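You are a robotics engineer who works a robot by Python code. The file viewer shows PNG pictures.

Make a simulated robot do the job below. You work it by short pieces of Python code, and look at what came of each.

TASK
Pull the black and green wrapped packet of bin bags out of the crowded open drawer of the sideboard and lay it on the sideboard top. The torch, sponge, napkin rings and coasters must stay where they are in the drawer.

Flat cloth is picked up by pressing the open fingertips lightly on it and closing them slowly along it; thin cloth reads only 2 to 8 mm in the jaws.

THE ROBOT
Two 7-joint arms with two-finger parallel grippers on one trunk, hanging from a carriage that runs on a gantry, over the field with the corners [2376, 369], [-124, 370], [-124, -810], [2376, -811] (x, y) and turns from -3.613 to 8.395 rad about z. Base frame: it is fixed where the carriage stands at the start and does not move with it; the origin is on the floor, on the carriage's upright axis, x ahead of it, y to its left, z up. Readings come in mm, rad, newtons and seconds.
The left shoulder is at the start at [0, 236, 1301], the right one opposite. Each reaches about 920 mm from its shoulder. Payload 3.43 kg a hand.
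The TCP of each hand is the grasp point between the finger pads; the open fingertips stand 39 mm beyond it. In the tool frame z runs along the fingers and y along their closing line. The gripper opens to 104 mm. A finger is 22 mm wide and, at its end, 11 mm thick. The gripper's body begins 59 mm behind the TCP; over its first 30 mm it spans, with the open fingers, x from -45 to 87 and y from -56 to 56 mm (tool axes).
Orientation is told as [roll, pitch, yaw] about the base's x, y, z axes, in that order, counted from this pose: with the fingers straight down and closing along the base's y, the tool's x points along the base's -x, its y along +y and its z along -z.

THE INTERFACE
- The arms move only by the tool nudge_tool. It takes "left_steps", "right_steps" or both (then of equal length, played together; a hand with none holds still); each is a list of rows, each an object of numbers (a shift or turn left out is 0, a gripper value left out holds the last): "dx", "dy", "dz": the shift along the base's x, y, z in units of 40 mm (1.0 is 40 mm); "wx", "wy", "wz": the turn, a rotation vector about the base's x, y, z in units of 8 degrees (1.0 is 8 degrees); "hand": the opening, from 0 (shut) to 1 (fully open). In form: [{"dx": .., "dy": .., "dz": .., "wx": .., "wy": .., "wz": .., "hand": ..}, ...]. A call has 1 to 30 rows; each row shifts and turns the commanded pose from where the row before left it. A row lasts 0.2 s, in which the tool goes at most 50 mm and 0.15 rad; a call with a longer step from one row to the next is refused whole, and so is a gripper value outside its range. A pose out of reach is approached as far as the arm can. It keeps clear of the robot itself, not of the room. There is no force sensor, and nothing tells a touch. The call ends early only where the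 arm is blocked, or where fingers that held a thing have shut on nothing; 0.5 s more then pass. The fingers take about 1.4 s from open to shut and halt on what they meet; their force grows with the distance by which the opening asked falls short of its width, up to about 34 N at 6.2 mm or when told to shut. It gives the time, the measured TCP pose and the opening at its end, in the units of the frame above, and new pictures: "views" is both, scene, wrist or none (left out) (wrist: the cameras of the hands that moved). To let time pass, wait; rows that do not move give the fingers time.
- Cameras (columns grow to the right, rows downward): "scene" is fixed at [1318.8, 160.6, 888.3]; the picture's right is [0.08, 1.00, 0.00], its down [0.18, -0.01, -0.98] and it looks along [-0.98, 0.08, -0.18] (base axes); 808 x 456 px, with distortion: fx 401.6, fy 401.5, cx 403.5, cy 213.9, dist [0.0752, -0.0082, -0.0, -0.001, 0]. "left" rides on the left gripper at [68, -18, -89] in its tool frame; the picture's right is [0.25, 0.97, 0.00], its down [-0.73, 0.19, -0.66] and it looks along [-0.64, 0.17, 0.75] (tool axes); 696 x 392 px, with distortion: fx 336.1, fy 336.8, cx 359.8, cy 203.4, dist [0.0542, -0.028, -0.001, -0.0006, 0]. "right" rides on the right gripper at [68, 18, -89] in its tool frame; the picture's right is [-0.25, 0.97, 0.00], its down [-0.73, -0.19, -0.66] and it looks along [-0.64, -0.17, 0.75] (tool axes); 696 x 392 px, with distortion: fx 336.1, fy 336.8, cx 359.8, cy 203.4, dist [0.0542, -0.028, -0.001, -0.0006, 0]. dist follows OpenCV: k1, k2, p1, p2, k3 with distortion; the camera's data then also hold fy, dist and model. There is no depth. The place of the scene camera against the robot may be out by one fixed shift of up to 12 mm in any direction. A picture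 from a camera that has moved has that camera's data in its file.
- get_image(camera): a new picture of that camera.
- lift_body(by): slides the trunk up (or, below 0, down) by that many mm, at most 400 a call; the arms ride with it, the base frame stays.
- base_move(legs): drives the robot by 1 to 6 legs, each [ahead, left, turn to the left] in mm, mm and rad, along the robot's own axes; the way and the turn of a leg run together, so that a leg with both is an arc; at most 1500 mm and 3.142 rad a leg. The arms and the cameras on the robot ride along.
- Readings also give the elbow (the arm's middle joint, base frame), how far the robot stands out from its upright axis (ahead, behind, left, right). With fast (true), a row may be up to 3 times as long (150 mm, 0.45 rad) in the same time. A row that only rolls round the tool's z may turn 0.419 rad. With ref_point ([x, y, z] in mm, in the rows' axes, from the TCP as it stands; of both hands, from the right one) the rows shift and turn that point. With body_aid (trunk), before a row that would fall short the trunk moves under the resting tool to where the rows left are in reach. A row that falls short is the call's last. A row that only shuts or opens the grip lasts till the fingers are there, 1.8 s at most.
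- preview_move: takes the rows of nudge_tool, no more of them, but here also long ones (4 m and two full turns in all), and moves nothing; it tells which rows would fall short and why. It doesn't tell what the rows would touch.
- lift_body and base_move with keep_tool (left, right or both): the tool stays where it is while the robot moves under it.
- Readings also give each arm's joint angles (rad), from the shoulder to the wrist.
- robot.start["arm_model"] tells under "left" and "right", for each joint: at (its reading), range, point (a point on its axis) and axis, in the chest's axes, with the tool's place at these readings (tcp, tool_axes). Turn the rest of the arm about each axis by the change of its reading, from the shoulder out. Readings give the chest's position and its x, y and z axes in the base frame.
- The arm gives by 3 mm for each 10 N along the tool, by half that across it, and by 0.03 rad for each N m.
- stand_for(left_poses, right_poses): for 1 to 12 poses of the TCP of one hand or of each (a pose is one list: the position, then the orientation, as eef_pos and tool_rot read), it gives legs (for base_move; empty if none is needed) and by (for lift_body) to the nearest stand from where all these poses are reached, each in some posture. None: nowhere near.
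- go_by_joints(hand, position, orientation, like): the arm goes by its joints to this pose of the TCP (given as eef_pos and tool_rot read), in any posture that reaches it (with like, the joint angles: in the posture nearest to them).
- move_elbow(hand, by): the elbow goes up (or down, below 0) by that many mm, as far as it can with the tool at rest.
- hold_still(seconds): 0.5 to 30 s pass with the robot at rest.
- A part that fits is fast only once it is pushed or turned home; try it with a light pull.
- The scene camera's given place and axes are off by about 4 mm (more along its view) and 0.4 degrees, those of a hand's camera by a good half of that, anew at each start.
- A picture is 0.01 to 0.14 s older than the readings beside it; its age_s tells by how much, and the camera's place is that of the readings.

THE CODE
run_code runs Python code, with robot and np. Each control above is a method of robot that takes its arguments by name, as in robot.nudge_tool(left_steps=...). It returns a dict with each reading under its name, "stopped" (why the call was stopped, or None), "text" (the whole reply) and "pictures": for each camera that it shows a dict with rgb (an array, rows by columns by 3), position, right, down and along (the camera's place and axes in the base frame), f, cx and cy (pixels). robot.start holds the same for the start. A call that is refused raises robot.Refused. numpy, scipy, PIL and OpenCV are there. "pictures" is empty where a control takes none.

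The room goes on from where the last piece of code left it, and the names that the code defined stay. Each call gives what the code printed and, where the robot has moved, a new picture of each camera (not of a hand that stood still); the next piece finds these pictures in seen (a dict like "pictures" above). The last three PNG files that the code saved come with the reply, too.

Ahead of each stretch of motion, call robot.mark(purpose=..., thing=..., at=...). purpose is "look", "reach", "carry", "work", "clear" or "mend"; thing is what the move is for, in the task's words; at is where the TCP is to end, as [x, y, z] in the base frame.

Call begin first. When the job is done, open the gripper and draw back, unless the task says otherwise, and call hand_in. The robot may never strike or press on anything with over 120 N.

Request:
begin()

```text
The code runs in /workdir/runs/start0.
t: 0.0
left_eef_pos: [413.6, 444.7, 1006.6]
left_tool_rot: [0.001, 0.001, 0.0]
left_grip_width: 104.1
left_joint angles: [0.469, -0.239, 1.169, 1.131, 1.847, 2.861, 1.379]
left_elbow: [101.7, 286.6, 1076.2]
right_eef_pos: [476.6, 3.4, 1013.7]
right_tool_rot: [-0.001, -0.001, -0.001]
right_grip_width: 104.0
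right_joint angles: [-0.464, 0.168, 0.824, 1.07, 1.847, 2.861, 2.311]
right_elbow: [163.9, -151.5, 1082.0]
trunk travel left (down, up): [-314.0, 326.0]
robot x, y, heading: [2.9, 2.9, -0.0]
stands out: [540.0, 123.0, 511.0, 331.0]
chest position: [-0.6, 0.6, 1300.0]
chest axes: [[1.0, 0.0, 0.0], [0.0, 1.0, 0.0], [0.0, 0.0, 1.0]]
at 0 s; pictures: scene, right, left
```

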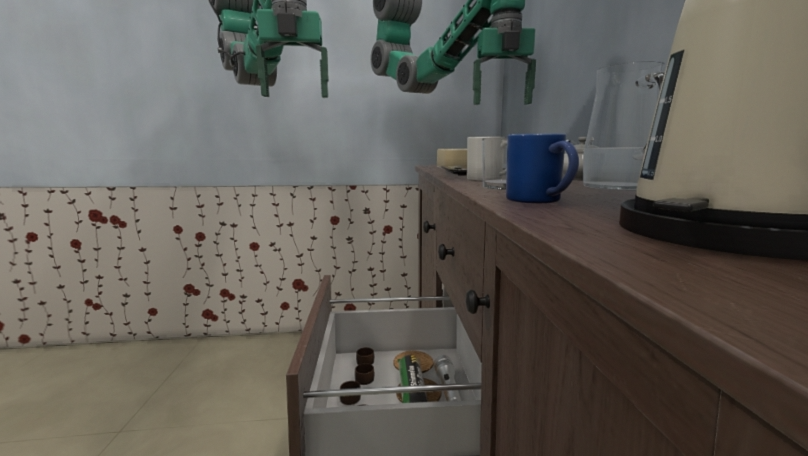

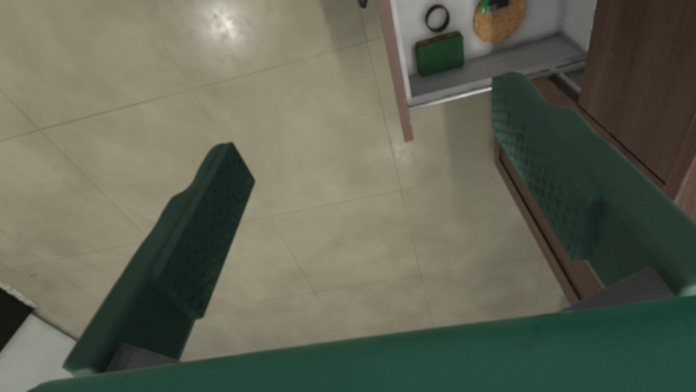

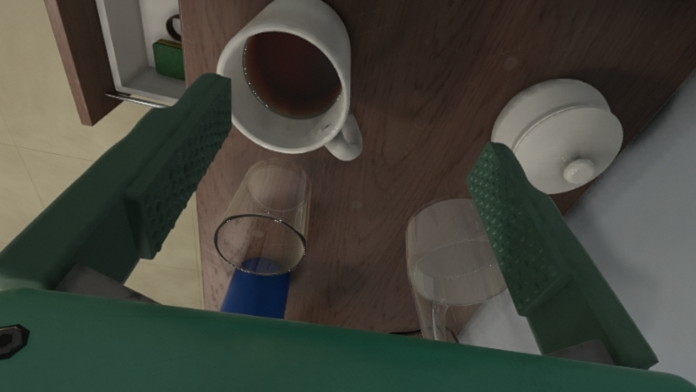

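```python
import cv2, json
from PIL import Image
st=robot.start
print(st.keys())
for k,v in st['pictures'].items():
    print(k,{a:(b if a!='rgb' else b.shape) for a,b in v.items()})
print(st['arm_model'])
print(st['text'])
sc=st['pictures']['scene']['rgb']
Image.fromarray(sc[260:456,270:510]).resize((1200,980),Image.BICUBIC).save('a.png')
Image.fromarray(sc[40:260,400:808]).resize((1224,660),Image.BICUBIC).save('b.png')
Image.fromarray(st['pictures']['right']['rgb'][0:160,360:640]).resize((1120,640),Image.BICUBIC).save('c.png')
```

```text
dict_keys(['stopped', 'text', 't', 'left_eef_pos', 'left_tool_rot', 'left_grip_width', 'left_joint angles', 'left_elbow', 'right_eef_pos', 'right_tool_rot', 'right_grip_width', 'right_joint angles', 'right_elbow', 'trunk travel left (down, up)', 'robot x, y, heading', 'stands out', 'chest position', 'chest axes', 'pictures', 'arm_model'])
scene {'position': array([1318.8,  160.6,  888.3]), 'right': array([0.0784, 0.9969, 0.    ]), 'down': array([ 0.1764, -0.0139, -0.9842]), 'along': array([-0.9812,  0.0772, -0.1769]), 'f': 401.6, 'cx': 403.5, 'cy': 213.9, 'fy': 401.5, 'dist': array([ 0.0752, -0.0082, -0.    , -0.001 ,  0.    ]), 'model': 'radial', 'age_s': 0.031, 'rgb': (456, 808, 3)}
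right {'position': array([ 408.2,   20.5, 1101.1]), 'right': array([ 0.2534,  0.9674, -0.0011]), 'down': array([ 0.7305, -0.1906,  0.6558]), 'along': array([ 0.6342, -0.1671, -0.755 ]), 'f': 336.1, 'cx': 359.8, 'cy': 203.4, 'fy': 336.8, 'dist': array([ 0.0542, -0.028 , -0.001 , -0.0006,  0.    ]), 'model': 'radial', 'age_s': 0.033, 'rgb': (392, 696, 3)}
left {'position': array([ 345.6,  429.5, 1096.2]), 'right': array([-2.524e-01,  9.676e-01, -3.000e-04]), 'down': array([0.7297, 0.1905, 0.6567]), 'along': array([ 0.6355,  0.1656, -0.7542]), 'f': 336.1, 'cx': 359.8, 'cy': 203.4, 'fy': 336.8, 'dist': array([ 0.0542, -0.028 , -0.001 , -0.0006,  0.    ]), 'model': 'radial', 'age_s': 0.026, 'rgb': (392, 696, 3)}
{'left': {'at': [0.46862, -0.23998, 1.1685, 1.1315, 1.84691, 2.8599, 1.37829], 'range': [[-1.8675, 1.8675], [-1.15192, 2.16421], [-0.45379, 1.65806], [0.03491, 2.56563], [-2.86234, 2.86234], [-2.86234, 2.86234], [-3.00197, 3.00197]], 'point': [[0.0, 235.9, 102.8], [0.0, 235.9, 0.0], [-34.3, 218.6, -157.0], [101.3, 287.2, -223.8], [211.9, 343.2, -200.3], [413.6, 445.3, -79.9], [413.6, 445.3, -149.9]], 'axis': [[0.0, 0.0, 1.0], [0.4517, -0.8922, 0.0], [0.4517, -0.8922, 0.0], [0.4517, -0.8922, 0.0], [-0.7875, -0.3986, -0.4701], [-0.8499, -0.1656, 0.5002], [0.0, 0.0, 1.0]], 'slides': [False, False, False, False, False, False, False], 'tcp': [413.6, 445.3, -294.4], 'tool_axes': [[-1.0, 0.0001, 0.0], [0.0001, 1.0, 0.0], [0.0, 0.0, -1.0]]}, 'right': {'at': [-0.46461, 0.1672, 0.8238, 1.06919, 1.84691, 2.86007, 2.31151], 'range': [[-1.8675, 1.8675], [-1.15192, 2.16421], [-0.45379, 1.65806], [0.03491, 2.56563], [-2.86234, 2.86234], [-2.86234, 2.86234], [-3.00197, 3.00197]], 'point': [[0.0, -235.9, 102.8], [0.0, -235.9, 0.0], [24.1, -223.8, -159.4], [163.4, -154.0, -216.6], [274.2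, -98.4, -193.1], [476.3, 2.8, -72.7], [476.3, 2.8, -142.7]], 'axis': [[0.0, 0.0, -1.0], [0.4481, -0.894, 0.0], [0.4481, -0.894, 0.0], [0.4481, -0.894, 0.0], [0.789, 0.3955, 0.4701], [0.639, 0.5844, -0.5002], [0.0, 0.0, -1.0]], 'slides': [False, False, False, False, False, False, False], 'tcp': [476.3, 2.8, -287.2], 'tool_axes': [[-1.0, 0.0, 0.0], [0.0, 1.0, 0.0], [0.0, 0.0, -1.0]]}}
t: 0.0
left_eef_pos: [413.6, 444.7, 1006.6]
left_tool_rot: [0.001, 0.001, 0.0]
left_grip_width: 104.1
left_joint angles: [0.469, -0.239, 1.169, 1.131, 1.847, 2.861, 1.379]
left_elbow: [101.7, 286.6, 1076.2]
right_eef_pos: [476.6, 3.4, 1013.7]
right_tool_rot: [-0.001, -0.001, -0.001]
right_grip_width: 104.0
right_joint angles: [-0.464, 0.168, 0.824, 1.07, 1.847, 2.861, 2.311]
right_elbow: [163.9, -151.5, 1082.0]
trunk travel left (down, up): [-314.0, 326.0]
robot x, y, heading: [2.9, 2.9, -0.0]
stands out: [540.0, 123.0, 511.0, 331.0]
chest position: [-0.6, 0.6, 1300.0]
chest axes: [[1.0, 0.0, 0.0], [0.0, 1.0, 0.0], [0.0, 0.0, 1.0]]
at 0 s; pictures: a.png, b.png, c.png
```

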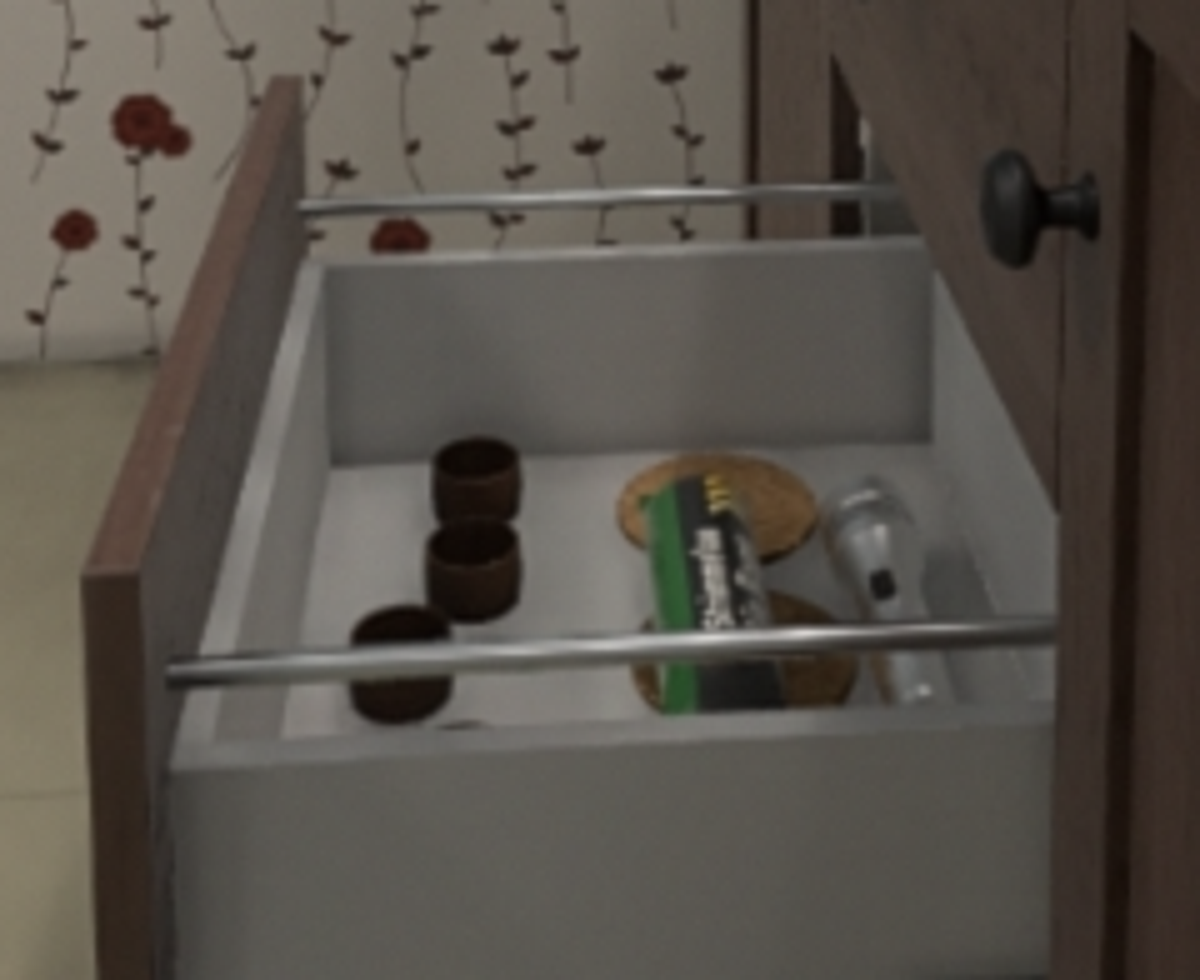

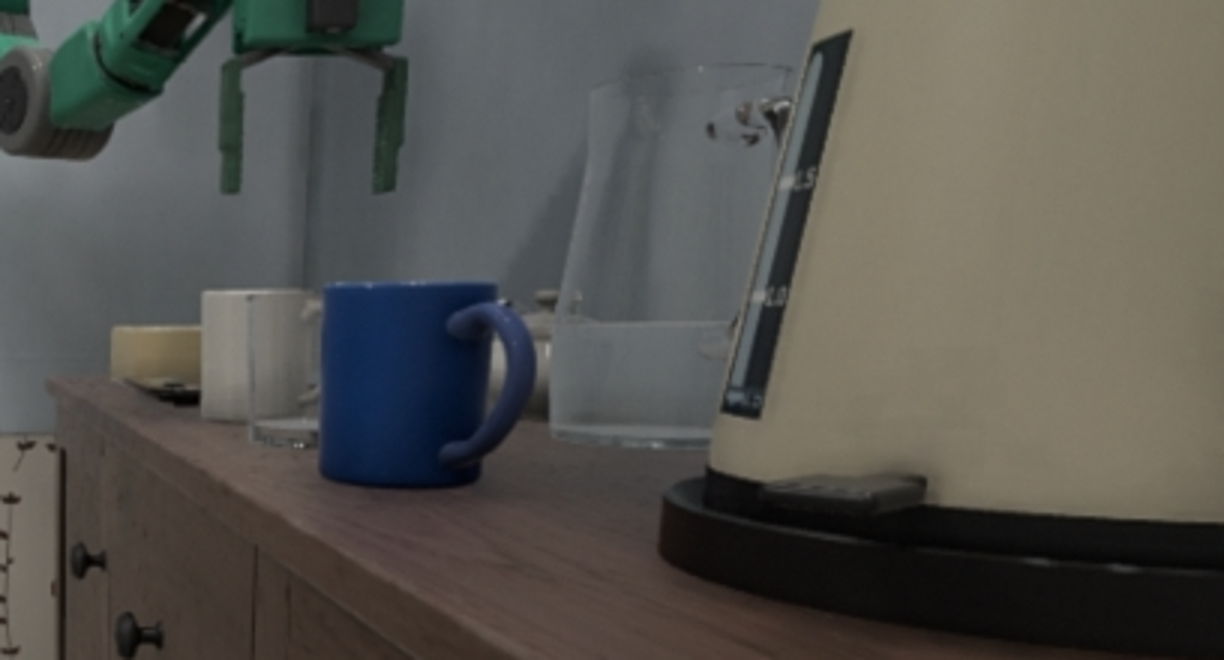

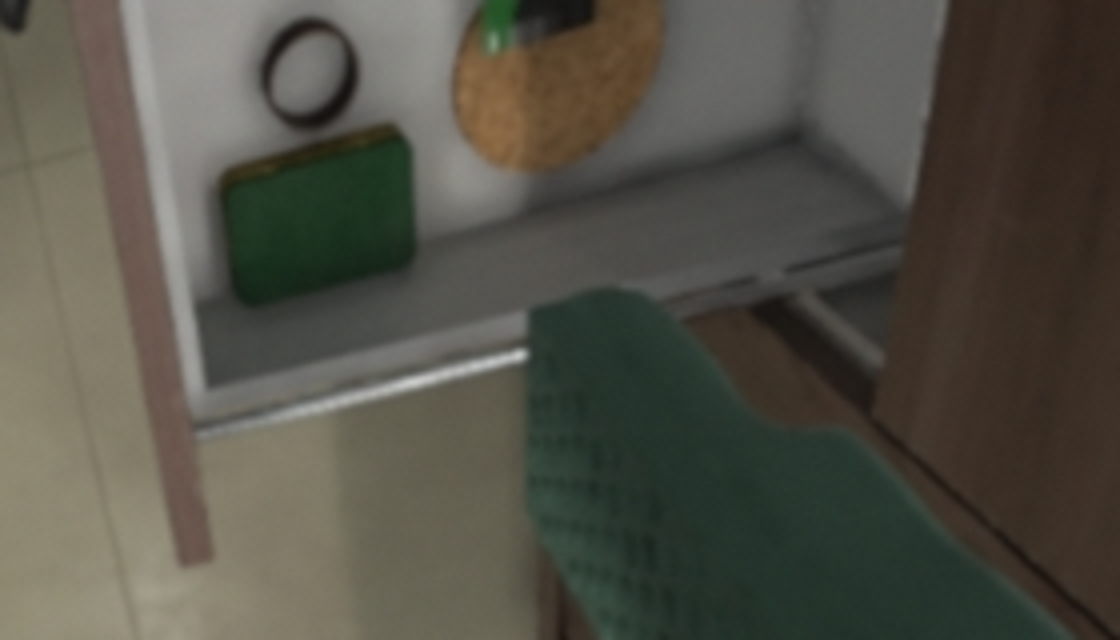

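```python
def K(c): return np.array([[c['f'],0,c['cx']],[0,c['fy'],c['cy']],[0,0,1]])
def Rm(c): return np.array([c['right'],c['down'],c['along']])
def ray(c,u,v):
    p=cv2.undistortPoints(np.array([[[u,v]]],float),K(c),np.array(c['dist'],float))[0,0]
    d=Rm(c).T@np.array([p[0],p[1],1.]); return np.array(c['position'],float),d/np.linalg.norm(d)
def proj(c,P):
    P=np.atleast_2d(np.array(P,float)); Q=(P-c['position'])@Rm(c).T
    return cv2.projectPoints(Q,np.zeros(3),np.zeros(3),K(c),np.array(c['dist'],float))[0][:,0]
def onp(c,u,v,ax,val):
    o,d=ray(c,u,v); return o+d*(val-o[ax])/d[ax]
def tri(*obs):
    A=np.zeros((3,3));b=np.zeros(3);rs=[ray(*o) for o in obs]
    for o,d in rs:
        M=np.eye(3)-np.outer(d,d);A+=M;b+=M@o
    P=np.linalg.solve(A,b)
    return P.round(1),[round(float(np.linalg.norm(np.cross(P-o,d))),1) for o,d in rs]
def crop(c,x0,y0,x1,y1,s,name,gain=1.0):
    im=np.clip(c['rgb'][y0:y1,x0:x1].astype(float)*gain,0,255).astype(np.uint8)
    im=cv2.resize(im,None,fx=s,fy=s,interpolation=cv2.INTER_CUBIC)
    step=20 if s>=3 else 50
    for x in range((x0//step+1)*step,x1,step):
        X=int((x-x0+.5)*s);cv2.line(im,(X,0),(X,8),(255,255,0),1);cv2.putText(im,str(x),(X-12,20),0,.4,(255,255,0))
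    for y in range((y0//step+1)*step,y1,step):
        Y=int((y-y0+.5)*s);cv2.line(im,(0,Y),(8,Y),(255,255,0),1);cv2.putText(im,str(y),(10,Y+4),0,.4,(255,255,0))
    Image.fromarray(im).save(name)
S,R0,L0=[st['pictures'][k] for k in('scene','right','left')]
np.set_printoptions(suppress=True,precision=1)
print('front panel top +x inner corner',tri((S,297.5,374.5),(R0,413,139.5),(L0,93,124)))
print('front panel top +x outer corner',tri((S,286.5,374.5),(R0,405,141),(L0,83,124)))
print('rail at front',tri((S,303.5,394.5),(R0,409,108),(L0,107,93.5)))
print('packet end green',tri((S,404,402),(R0,483,12)))
crop(L0,0,0,300,200,4,'a.png',1.4)
crop(L0,150,0,696,392,2,'b.png',1.5)
```

```text
front panel top +x inner corner (array([750.1,  41.8, 542.1]), [4.9, 7.7, 3.9])
front panel top +x outer corner (array([750.9,  26.6, 543.8]), [4.4, 8.0, 5.4])
rail at front (array([715. ,  44.3, 486.6]), [3.6, 6.2, 4.0])
packet end green (array([610.2, 210.4, 389.4]), [7.3, 7.3])
at 0 s; pictures: a.png, b.png
```

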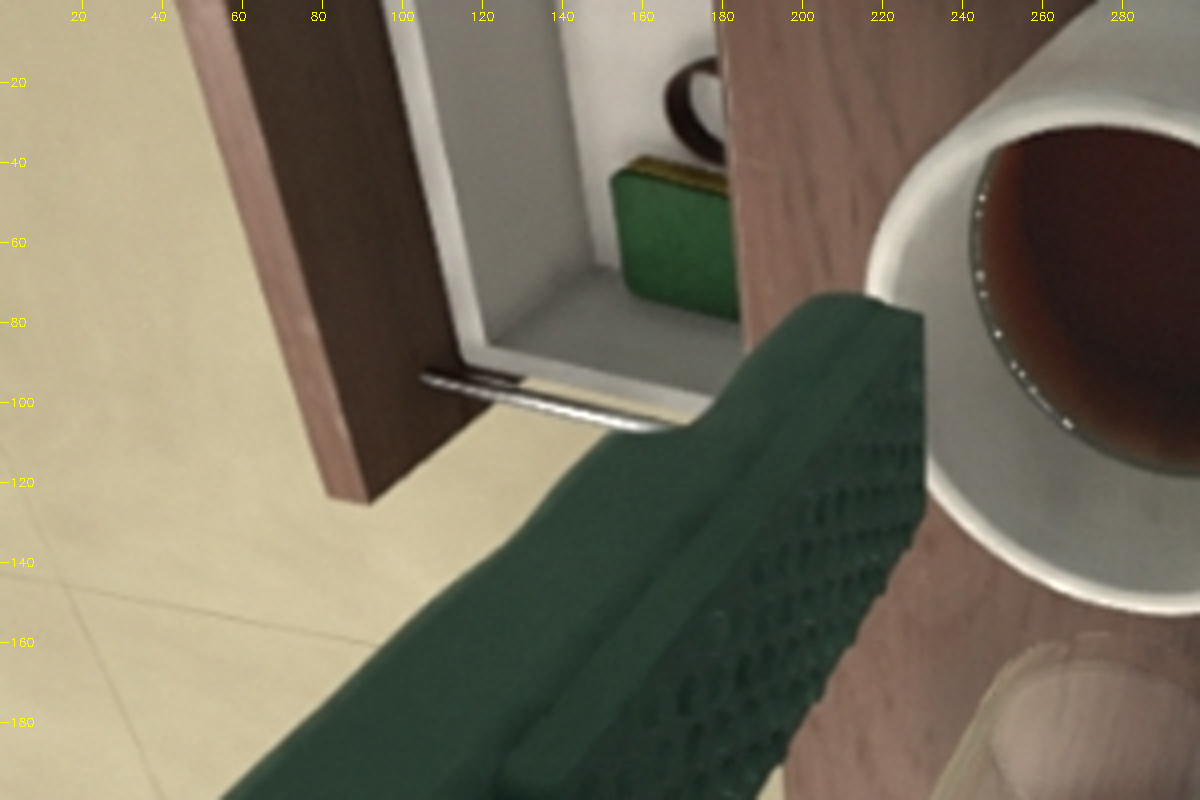

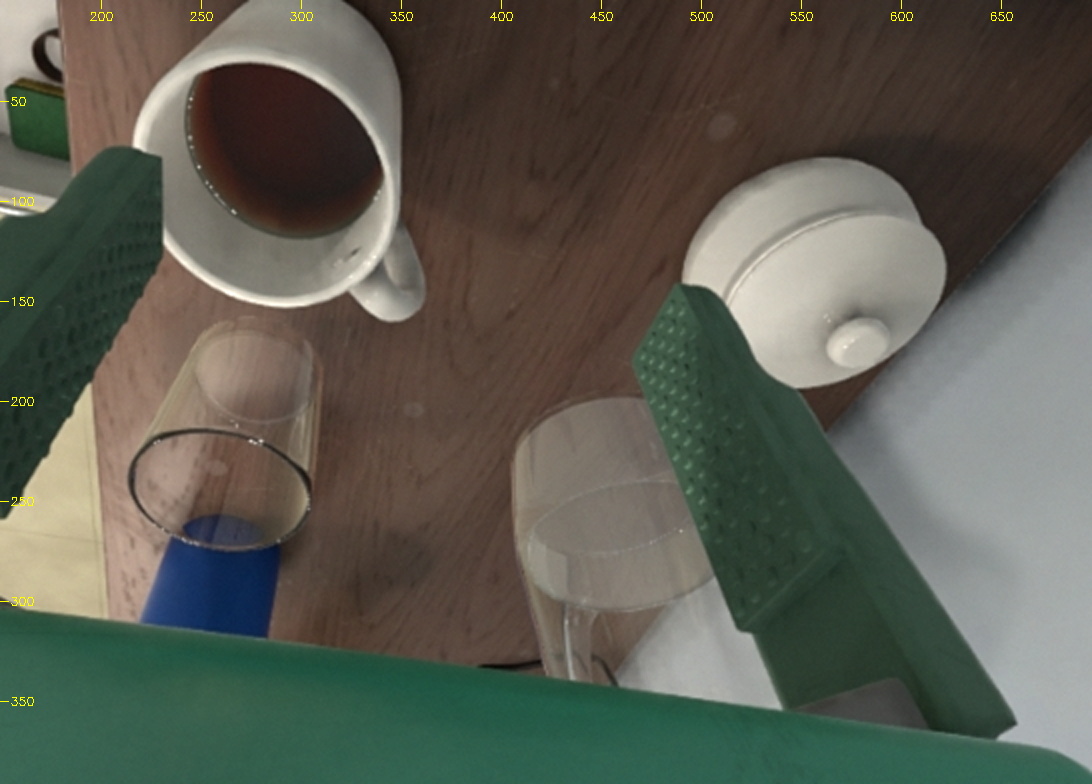

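```python
print('RL panel',tri((R0,413,139.5),(L0,92.3,125.3)),tri((R0,404.5,141),(L0,81,123)))
print('RL rail',tri((R0,409,108),(L0,105.5,93.5)))
print('RL sponge',tri((R0,415,46),(L0,152.5,42.5)), tri((R0,420,76),(L0,156,73)))
print('RL drawer inner top corner',tri((R0,411,97),(L0,121,85.5)))
print('RL drawer floor corner',tri((R0,408,76),(L0,148,66)))
def plane(c,p,q):
    o,a=ray(c,*p);_,b=ray(c,*q);n=np.cross(a,b);n/=np.linalg.norm(n);return n,n@o
def line(pl,xs):
    for x in xs:
        A=np.array([n[1:] for n,d in pl]);b=np.array([d-n[0]*x for n,d in pl]);print(x,np.linalg.lstsq(A,b,rcond=None)[0])
line([plane(L0,(178,2),(203,308)),plane(S,(417,167),(807,380))],[0,500,1000])
crop(R0,480,0,696,330,3,'a.png',1.5)
crop(S,400,120,808,456,3,'b.png',1.5)
crop(S,410,120,570,210,7,'c.png',1.5)
print('sugar knob',tri((S,586,138),(L0,579,172)))
```

```text
RL panel (array([760.8,  35.1, 529. ]), [3.3, 3.3]) (array([758.7,  18.7, 531.6]), [3.6, 3.6])
RL rail (array([720.2,  39.3, 478.6]), [3.4, 3.4])
RL sponge (array([651.9,  76.5, 356.6]), [5.5, 5.5]) (array([712.8,  77.7, 362.2]), [4.9, 4.9])
RL drawer inner top corner (array([716.8,  48.1, 441.7]), [4.0, 4.0])
RL drawer floor corner (array([713.3,  53.1, 340.9]), [3.9, 3.9])
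0 [312.2 804.5]
500 [312.5 804.4]
1000 [312.8 804.2]
sugar knob (array([449.4, 625.6, 891.9]), [2.5, 2.5])
at 0 s; pictures: a.png, b.png, c.png
```

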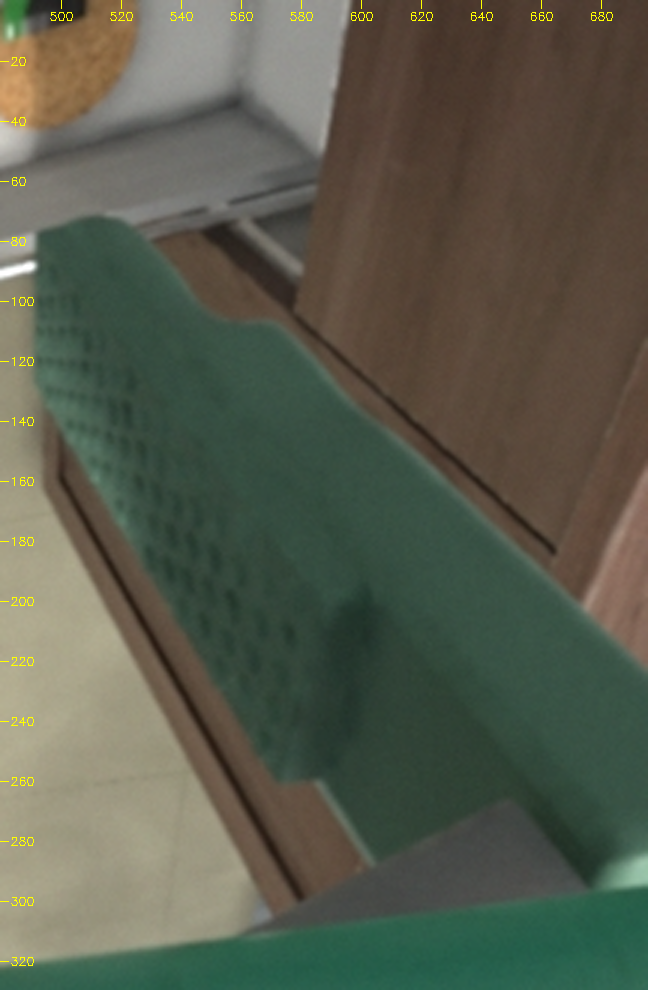

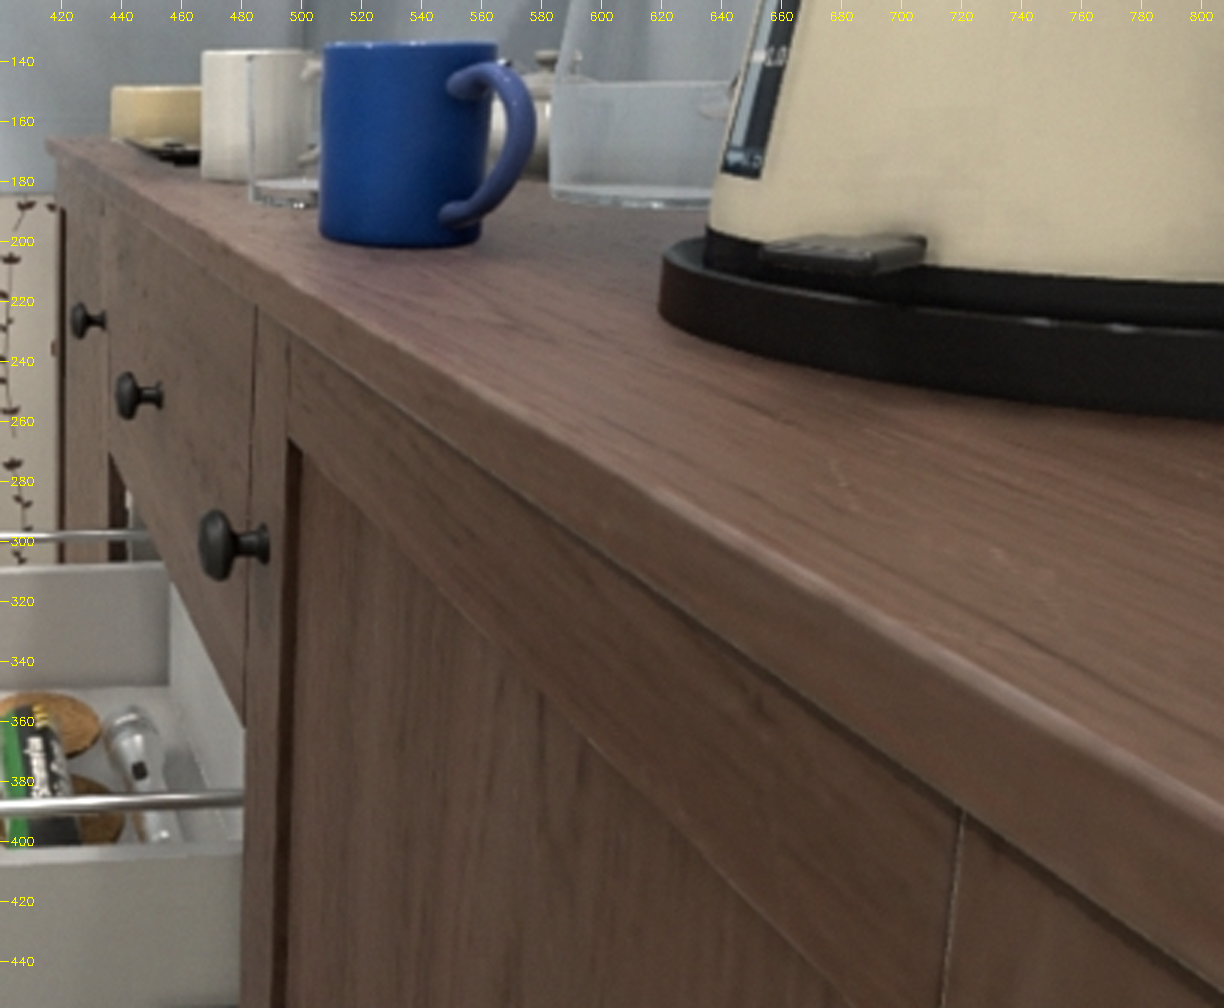

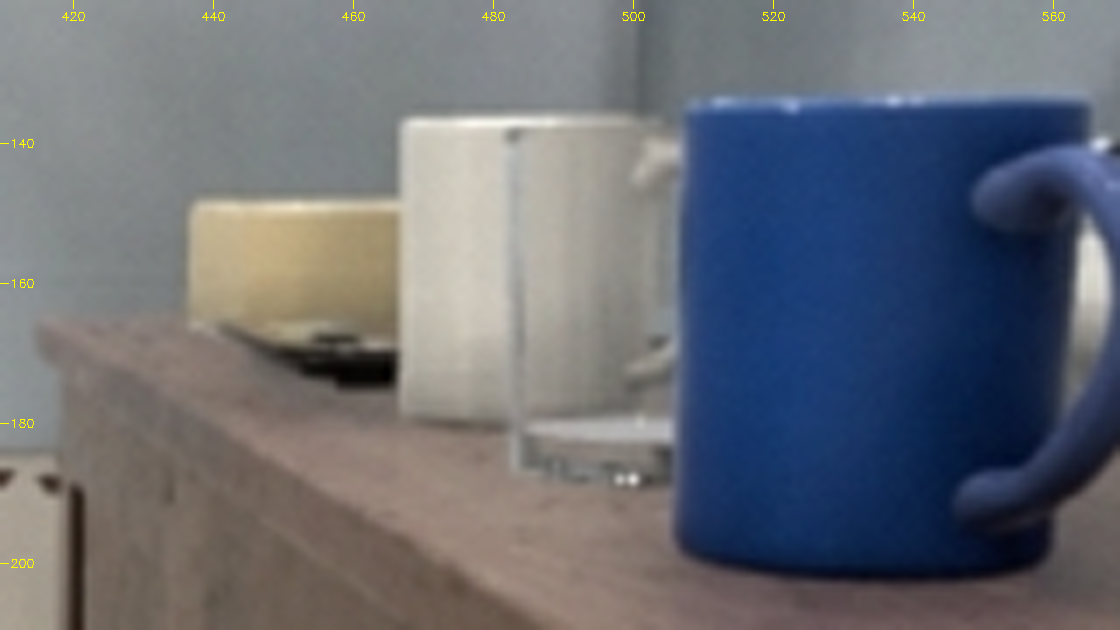

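```python
ZT=804.5
for n,(u,v) in dict(corner=(415,165),yellowL=(437,167),saucer=(462,174),white=(484,180.5),glass=(498,189),blue=(533,202),kettleL=(620,225),kettleF=(800,259),jug=(615,188)).items():
    print(n,onp(S,u,v,2,ZT))
for n,(u,v) in dict(glass=(279,185),blue=(260,257),jug=(455,198),jugL=(406,235),sugar=(545,125),wall1=(696,70),wall2=(565,215),top1=(350,0),top2=(500,0),cable=(390,332)).items():
    print('L',n,onp(L0,u,v,2,ZT))
print('white rim',[onp(L0,u,v,2,900) for u,v in[(217,72),(350,100),(275,23),(295,153)]])
def ortho(c,z,x0,x1,y0,y1,s,name,gain=1.4):
    xs=np.arange(x0,x1,1/s);ys=np.arange(y1,y0,-1/s)
    X,Y=np.meshgrid(xs,ys);P=np.stack([X.ravel(),Y.ravel(),np.full(X.size,z)],1)
    Q=(P-c['position'])@Rm(c).T
    a=Q[:,0]/Q[:,2];b=Q[:,1]/Q[:,2];r2=a*a+b*b;k1,k2,p1,p2,k3=c['dist'];f=1+k1*r2+k2*r2*r2
    u=(a*f+2*p1*a*b+p2*(r2+2*a*a))*c['f']+c['cx'];v=(b*f+p1*(r2+2*b*b)+2*p2*a*b)*c['fy']+c['cy']
    bad=(Q[:,2]<=0)|(r2>2);u[bad]=-10
    im=cv2.remap(c['rgb'],u.reshape(X.shape).astype('f4'),v.reshape(X.shape).astype('f4'),cv2.INTER_CUBIC)
    im=np.clip(im*gain,0,255).astype('u1')
    g=100 if s<2 else 50
    for x in range(int(np.ceil(x0/g)*g),x1,g):
        cv2.line(im,(int((x-x0)*s),0),(int((x-x0)*s),im.shape[0]),(0,200,255),1);cv2.putText(im,str(x),(int((x-x0)*s)+2,12),0,.4,(255,255,0))
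    for y in range(int(np.ceil(y0/g)*g),y1,g):
        cv2.line(im,(0,int((y1-y)*s)),(im.shape[1],int((y1-y)*s)),(0,200,255),1);cv2.putText(im,str(y),(2,int((y1-y)*s)-2),0,.4,(255,255,0))
    Image.fromarray(im).save(name)
ortho(L0,ZT,200,1200,250,800,1.2,'a.png')
ZD=345
for n,(u,v,z) in dict(floorBL=(336,353,ZD),floorBR=(456,348,ZD),pk_far=(408,357,385),pk_near=(415,401,385),torchhead=(444,360,365),torchtail=(453,400,365),coaster1=(413,362,350),coaster2=(419,391,350),panel_far=(330,275,540),rail_far=(330,301,485),knob=(442,251,0)).items():
    print(n,onp(S,u,v,2,z) if z else onp(S,u,v,1,300))
print(onp(R0,483,12,2,375),onp(R0,508,5,2,375),onp(R0,560,33,2,341))
ortho(S,375,200,800,0,400,2,'b.png')
```

```text
corner [-147.8  318.1  804.5]
yellowL [-24.4 379.1 804.5]
saucer [275.4 396.8 804.5]
white [456.7 404.8 804.5]
glass [616.  385.6 804.5]
blue [774.3 385.4 804.5]
kettleL [934.  409.3 804.5]
kettleF [1054.   460.4  804.5]
jug [622.7 594.8 804.5]
L glass [588.  401.2 804.5]
L blue [716.  389.2 804.5]
L jug [556.4 595.7 804.5]
L jugL [627.4 562.7 804.5]
L sugar [452.5 638.2 804.5]
L wall1 [376.9 729.7 804.5]
L wall2 [548.3 730.1 804.5]
L top1 [399.  435.9 804.5]
L top2 [371.4 544.  804.5]
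L cable [859.5 616.8 804.5]
white rim [array([435.5, 368.7, 900. ]), array([431.9, 445.8, 900. ]), array([401.6, 398.3, 900. ]), array([478.1, 418.3, 900. ])]
floorBL [332.1  62.2 345. ]
floorBR [332.3 378.8 345. ]
pk_far [437.8 240.7 385. ]
pk_near [599.7 240.  385. ]
torchhead [422.9 329.8 365. ]
torchtail [573.6 321.1 365. ]
coaster1 [400.6 256.5 350. ]
coaster2 [516.8 257.8 350. ]
panel_far [283.8  46.8 540. ]
rail_far [326.4  49.7 485. ]
knob [540.1 300.  670.5]
[614.5 206.6 375. ] [614.9 251.6 375. ] [704.4 366.2 341. ]
at 0 s; pictures: a.png, b.png
```

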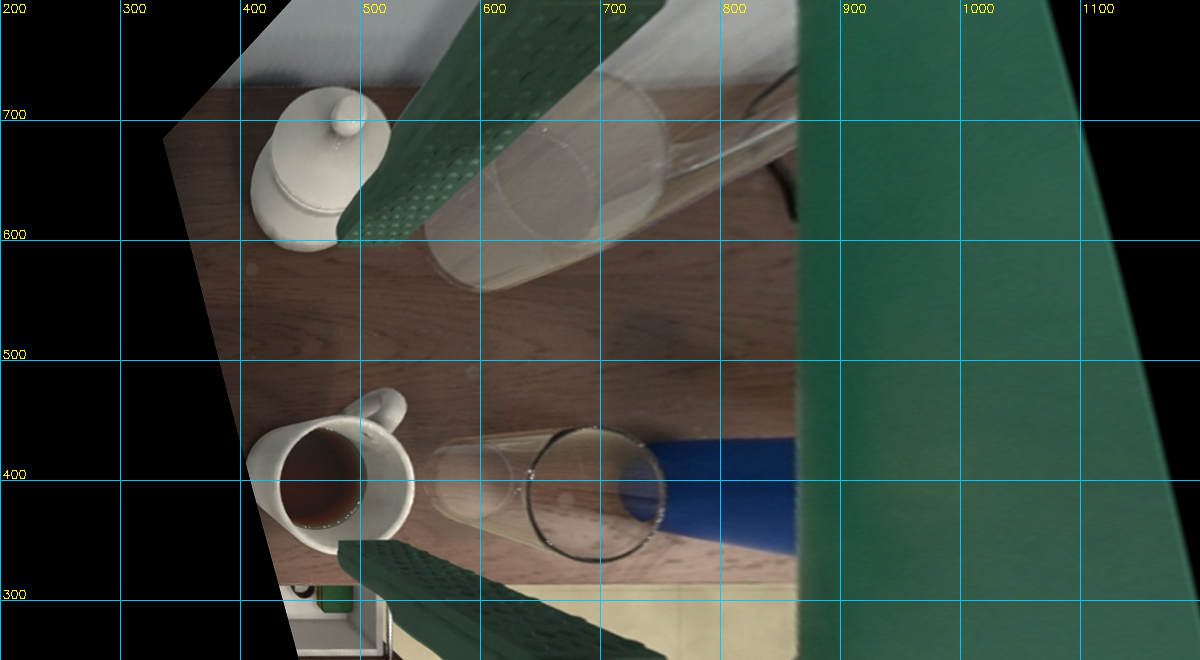

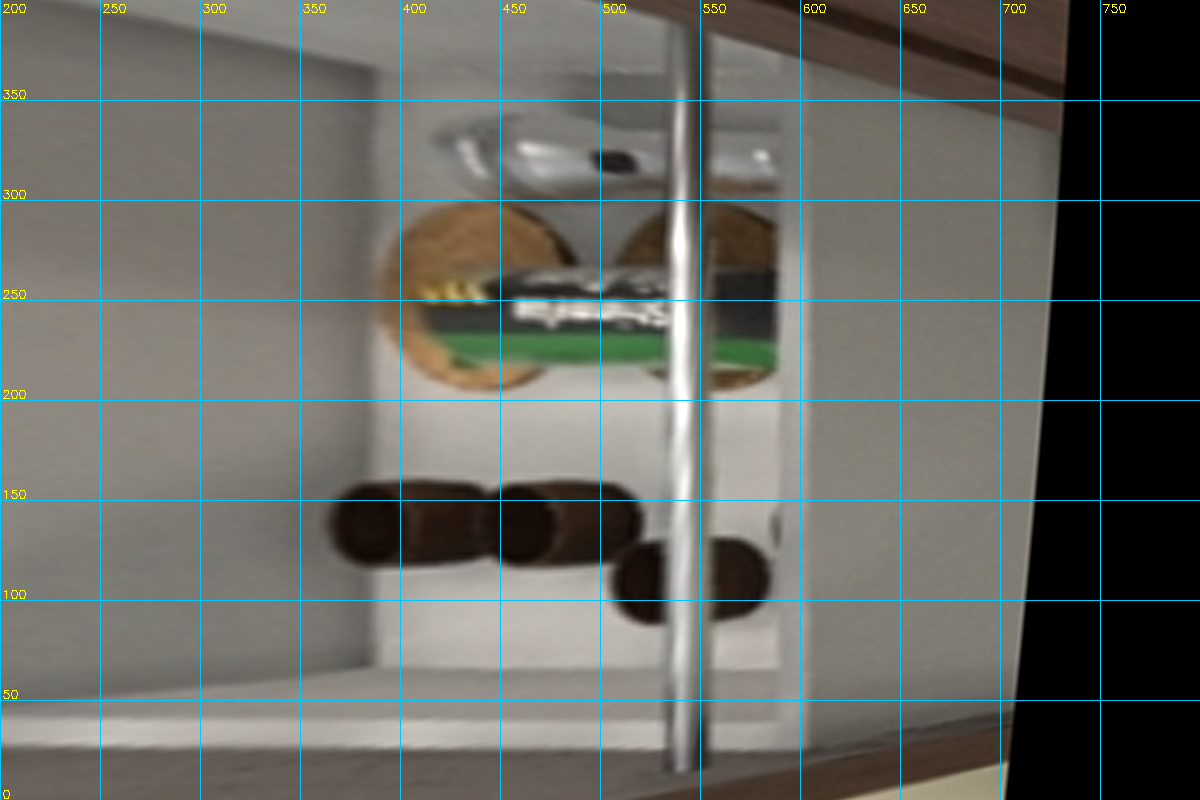

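```python
r=robot.stand_for(left_poses=[[527,235,390,0,0,0],[500,515,845,0,0,0]])
print(r['text'] if isinstance(r,dict) else r)
r=robot.stand_for(left_poses=[[527,235,390,0,0,0],[740,505,845,0,0,0]])
print(r['text'] if isinstance(r,dict) else r)
# arm-relative preview: as after a base move of (+100,-140)
r=robot.preview_move(left_steps=[dict(dx=-10/40,dy=-60/40,dz=-30/40),dict(dx=-15/40,dy=-60/40,dz=-100/40),dict(dz=-200/40),dict(dx=39/40,dy=50/40,dz=-70/40)])
print(r['text'])
# kettle base circle
pts=np.array([onp(S,u,v,2,ZT)[:2] for u,v in[(620,225),(630,233),(650,240),(680,246),(720,252),(760,256),(805,259)]])
A=np.c_[2*pts,np.ones(len(pts))];s=np.linalg.lstsq(A,(pts**2).sum(1),rcond=None)[0];print(pts,s[:2],np.sqrt(s[2]+s[0]**2+s[1]**2))
print('door gap',onp(S,720,392,1,330),onp(S,485,222,1,330),onp(S,435,190,1,330))
for P in [[413.6,444.7+52,1006.6-39],[413.6,444.7-52,1006.6-39],[476.6,3.4+52,1013.7-39],[476.6,3.4-52,1013.7-39]]: print(proj(S,P))
crop(S,200,0,560,120,4,'a.png',1.5)
crop(S,380,340,470,410,12,'b.png',1.5)
```

```text
legs: [[150.0, -150.0, 0.0]]
by: -300.0
legs: [[225.0, 75.0, 0.0]]
by: -300.0
every row is in reach
[[ 934.   409.3]
 [ 969.   396.6]
 [ 995.6  396.5]
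 [1015.9  406.2]
 [1034.3  422.1]
 [1045.7  440.7]
 [1054.1  463.7]] [977.3 471.9] 76.25643461817702
door gap [1143.7  330.   765.9] [734.3 330.  768.8] [249.9 330.  759.9]
[[522.6 104.6]]
[[476.2 104.6]]
[[317.1  96.7]]
[[262.5  95.6]]
at 0 s; pictures: scene, a.png, b.png
```

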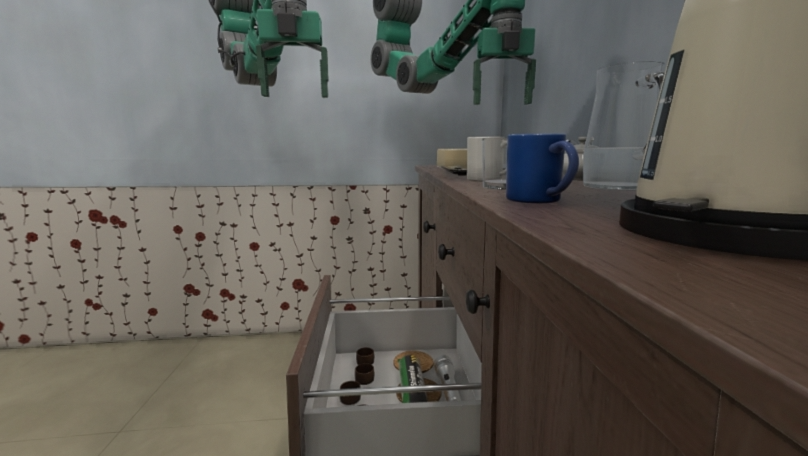

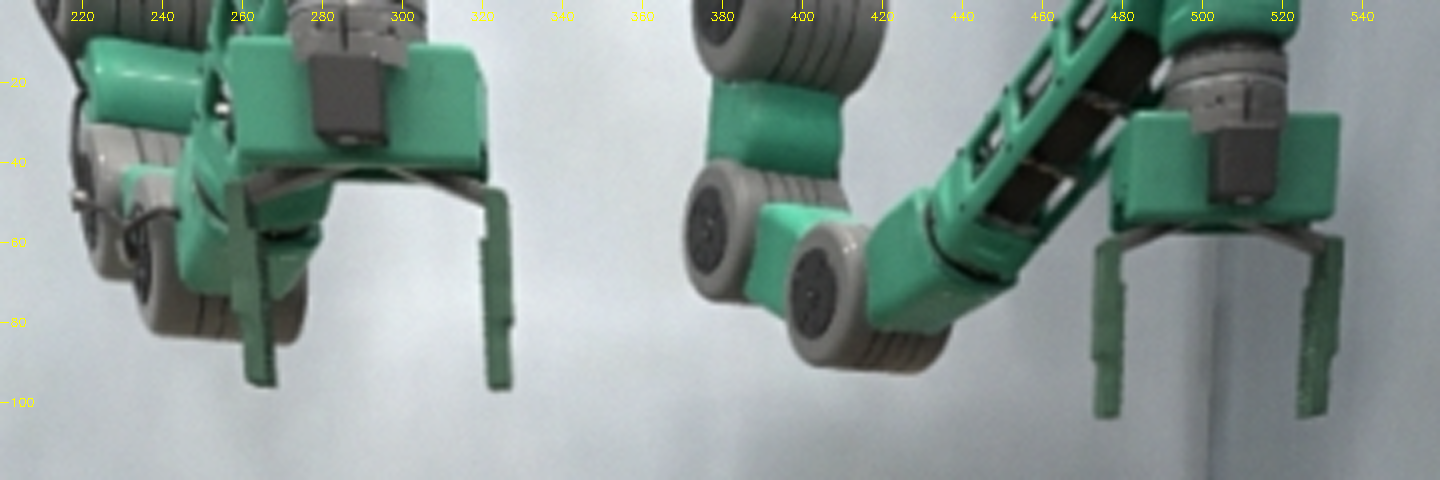

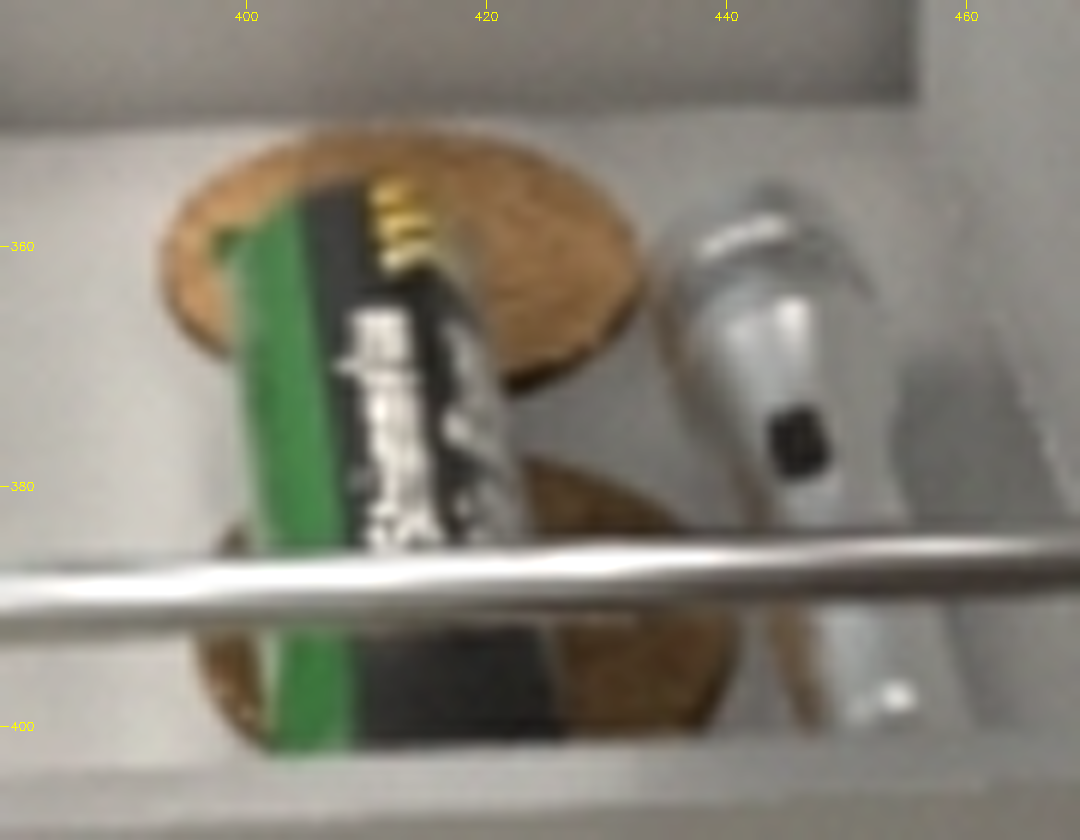

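```python
robot.mark(purpose='reach',thing='packet of bin bags',at=[527,232,410])
r=robot.base_move(legs=[[100,-140,0]])
print(r['text'])
```

```text
t: 1.8
left_eef_pos: [517.4, 313.8, 1007.0]
left_tool_rot: [0.001, 0.001, 0.0]
left_grip_width: 104.1
left_joint angles: [0.469, -0.239, 1.169, 1.131, 1.847, 2.861, 1.379]
left_elbow: [203.1, 155.7, 1076.6]
right_eef_pos: [579.0, -129.4, 1013.3]
right_tool_rot: [-0.001, -0.001, -0.001]
right_grip_width: 104.0
right_joint angles: [-0.464, 0.168, 0.824, 1.07, 1.847, 2.861, 2.311]
right_elbow: [267.9, -284.9, 1084.4]
trunk travel left (down, up): [-314.0, 326.0]
robot x, y, heading: [106.1, -129.4, 0.001]
stands out: [540.0, 123.0, 511.0, 331.0]
chest position: [103.8, -131.1, 1300.4]
chest axes: [[1.0, -0.0002, 0.0002], [0.0002, 1.0, -0.0004], [-0.0002, 0.0004, 1.0]]
at 2 s; pictures: scene, right, left
```

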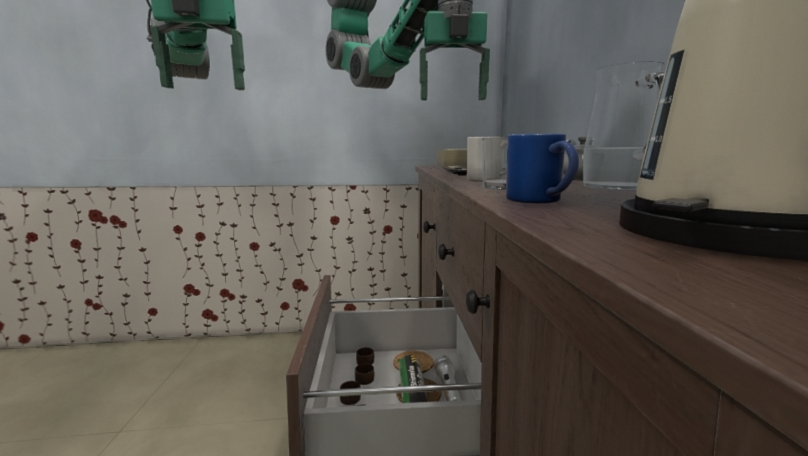

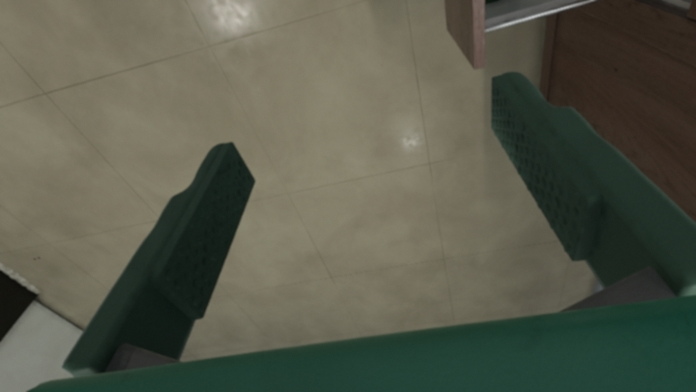

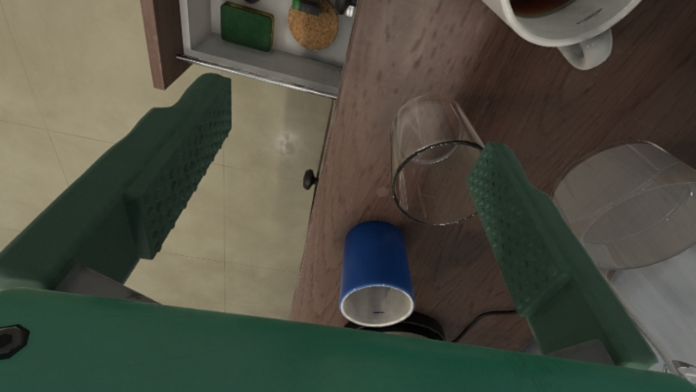

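```python
L1=seen['left'];S1=seen['scene'];R1=seen['right']
print(L1['position'])
crop(L1,130,0,400,120,5,'a.png',1.5)
crop(L1,330,0,696,392,3,'b.png',1.6)
ortho(L1,ZT,300,1100,250,800,1.5,'c.png',1.7)
line([plane(L0,(178,2),(203,308)),plane(L1,(356,10),(291,318))],[500,800])
print('panel',tri((L1,165,89),(L0,92.3,125.3)),'rail',tri((L1,177,57),(L0,105.5,93.5)))
```

```text
[ 448.5  296.  1096.8]
500 [308.7 794.8]
800 [312.1 802.8]
panel (array([759.7,  37.7, 534.6]), [1.1, 1.1]) rail (array([724.6,  37.9, 477.3]), [0.3, 0.3])
at 2 s; pictures: a.png, b.png, c.png
```

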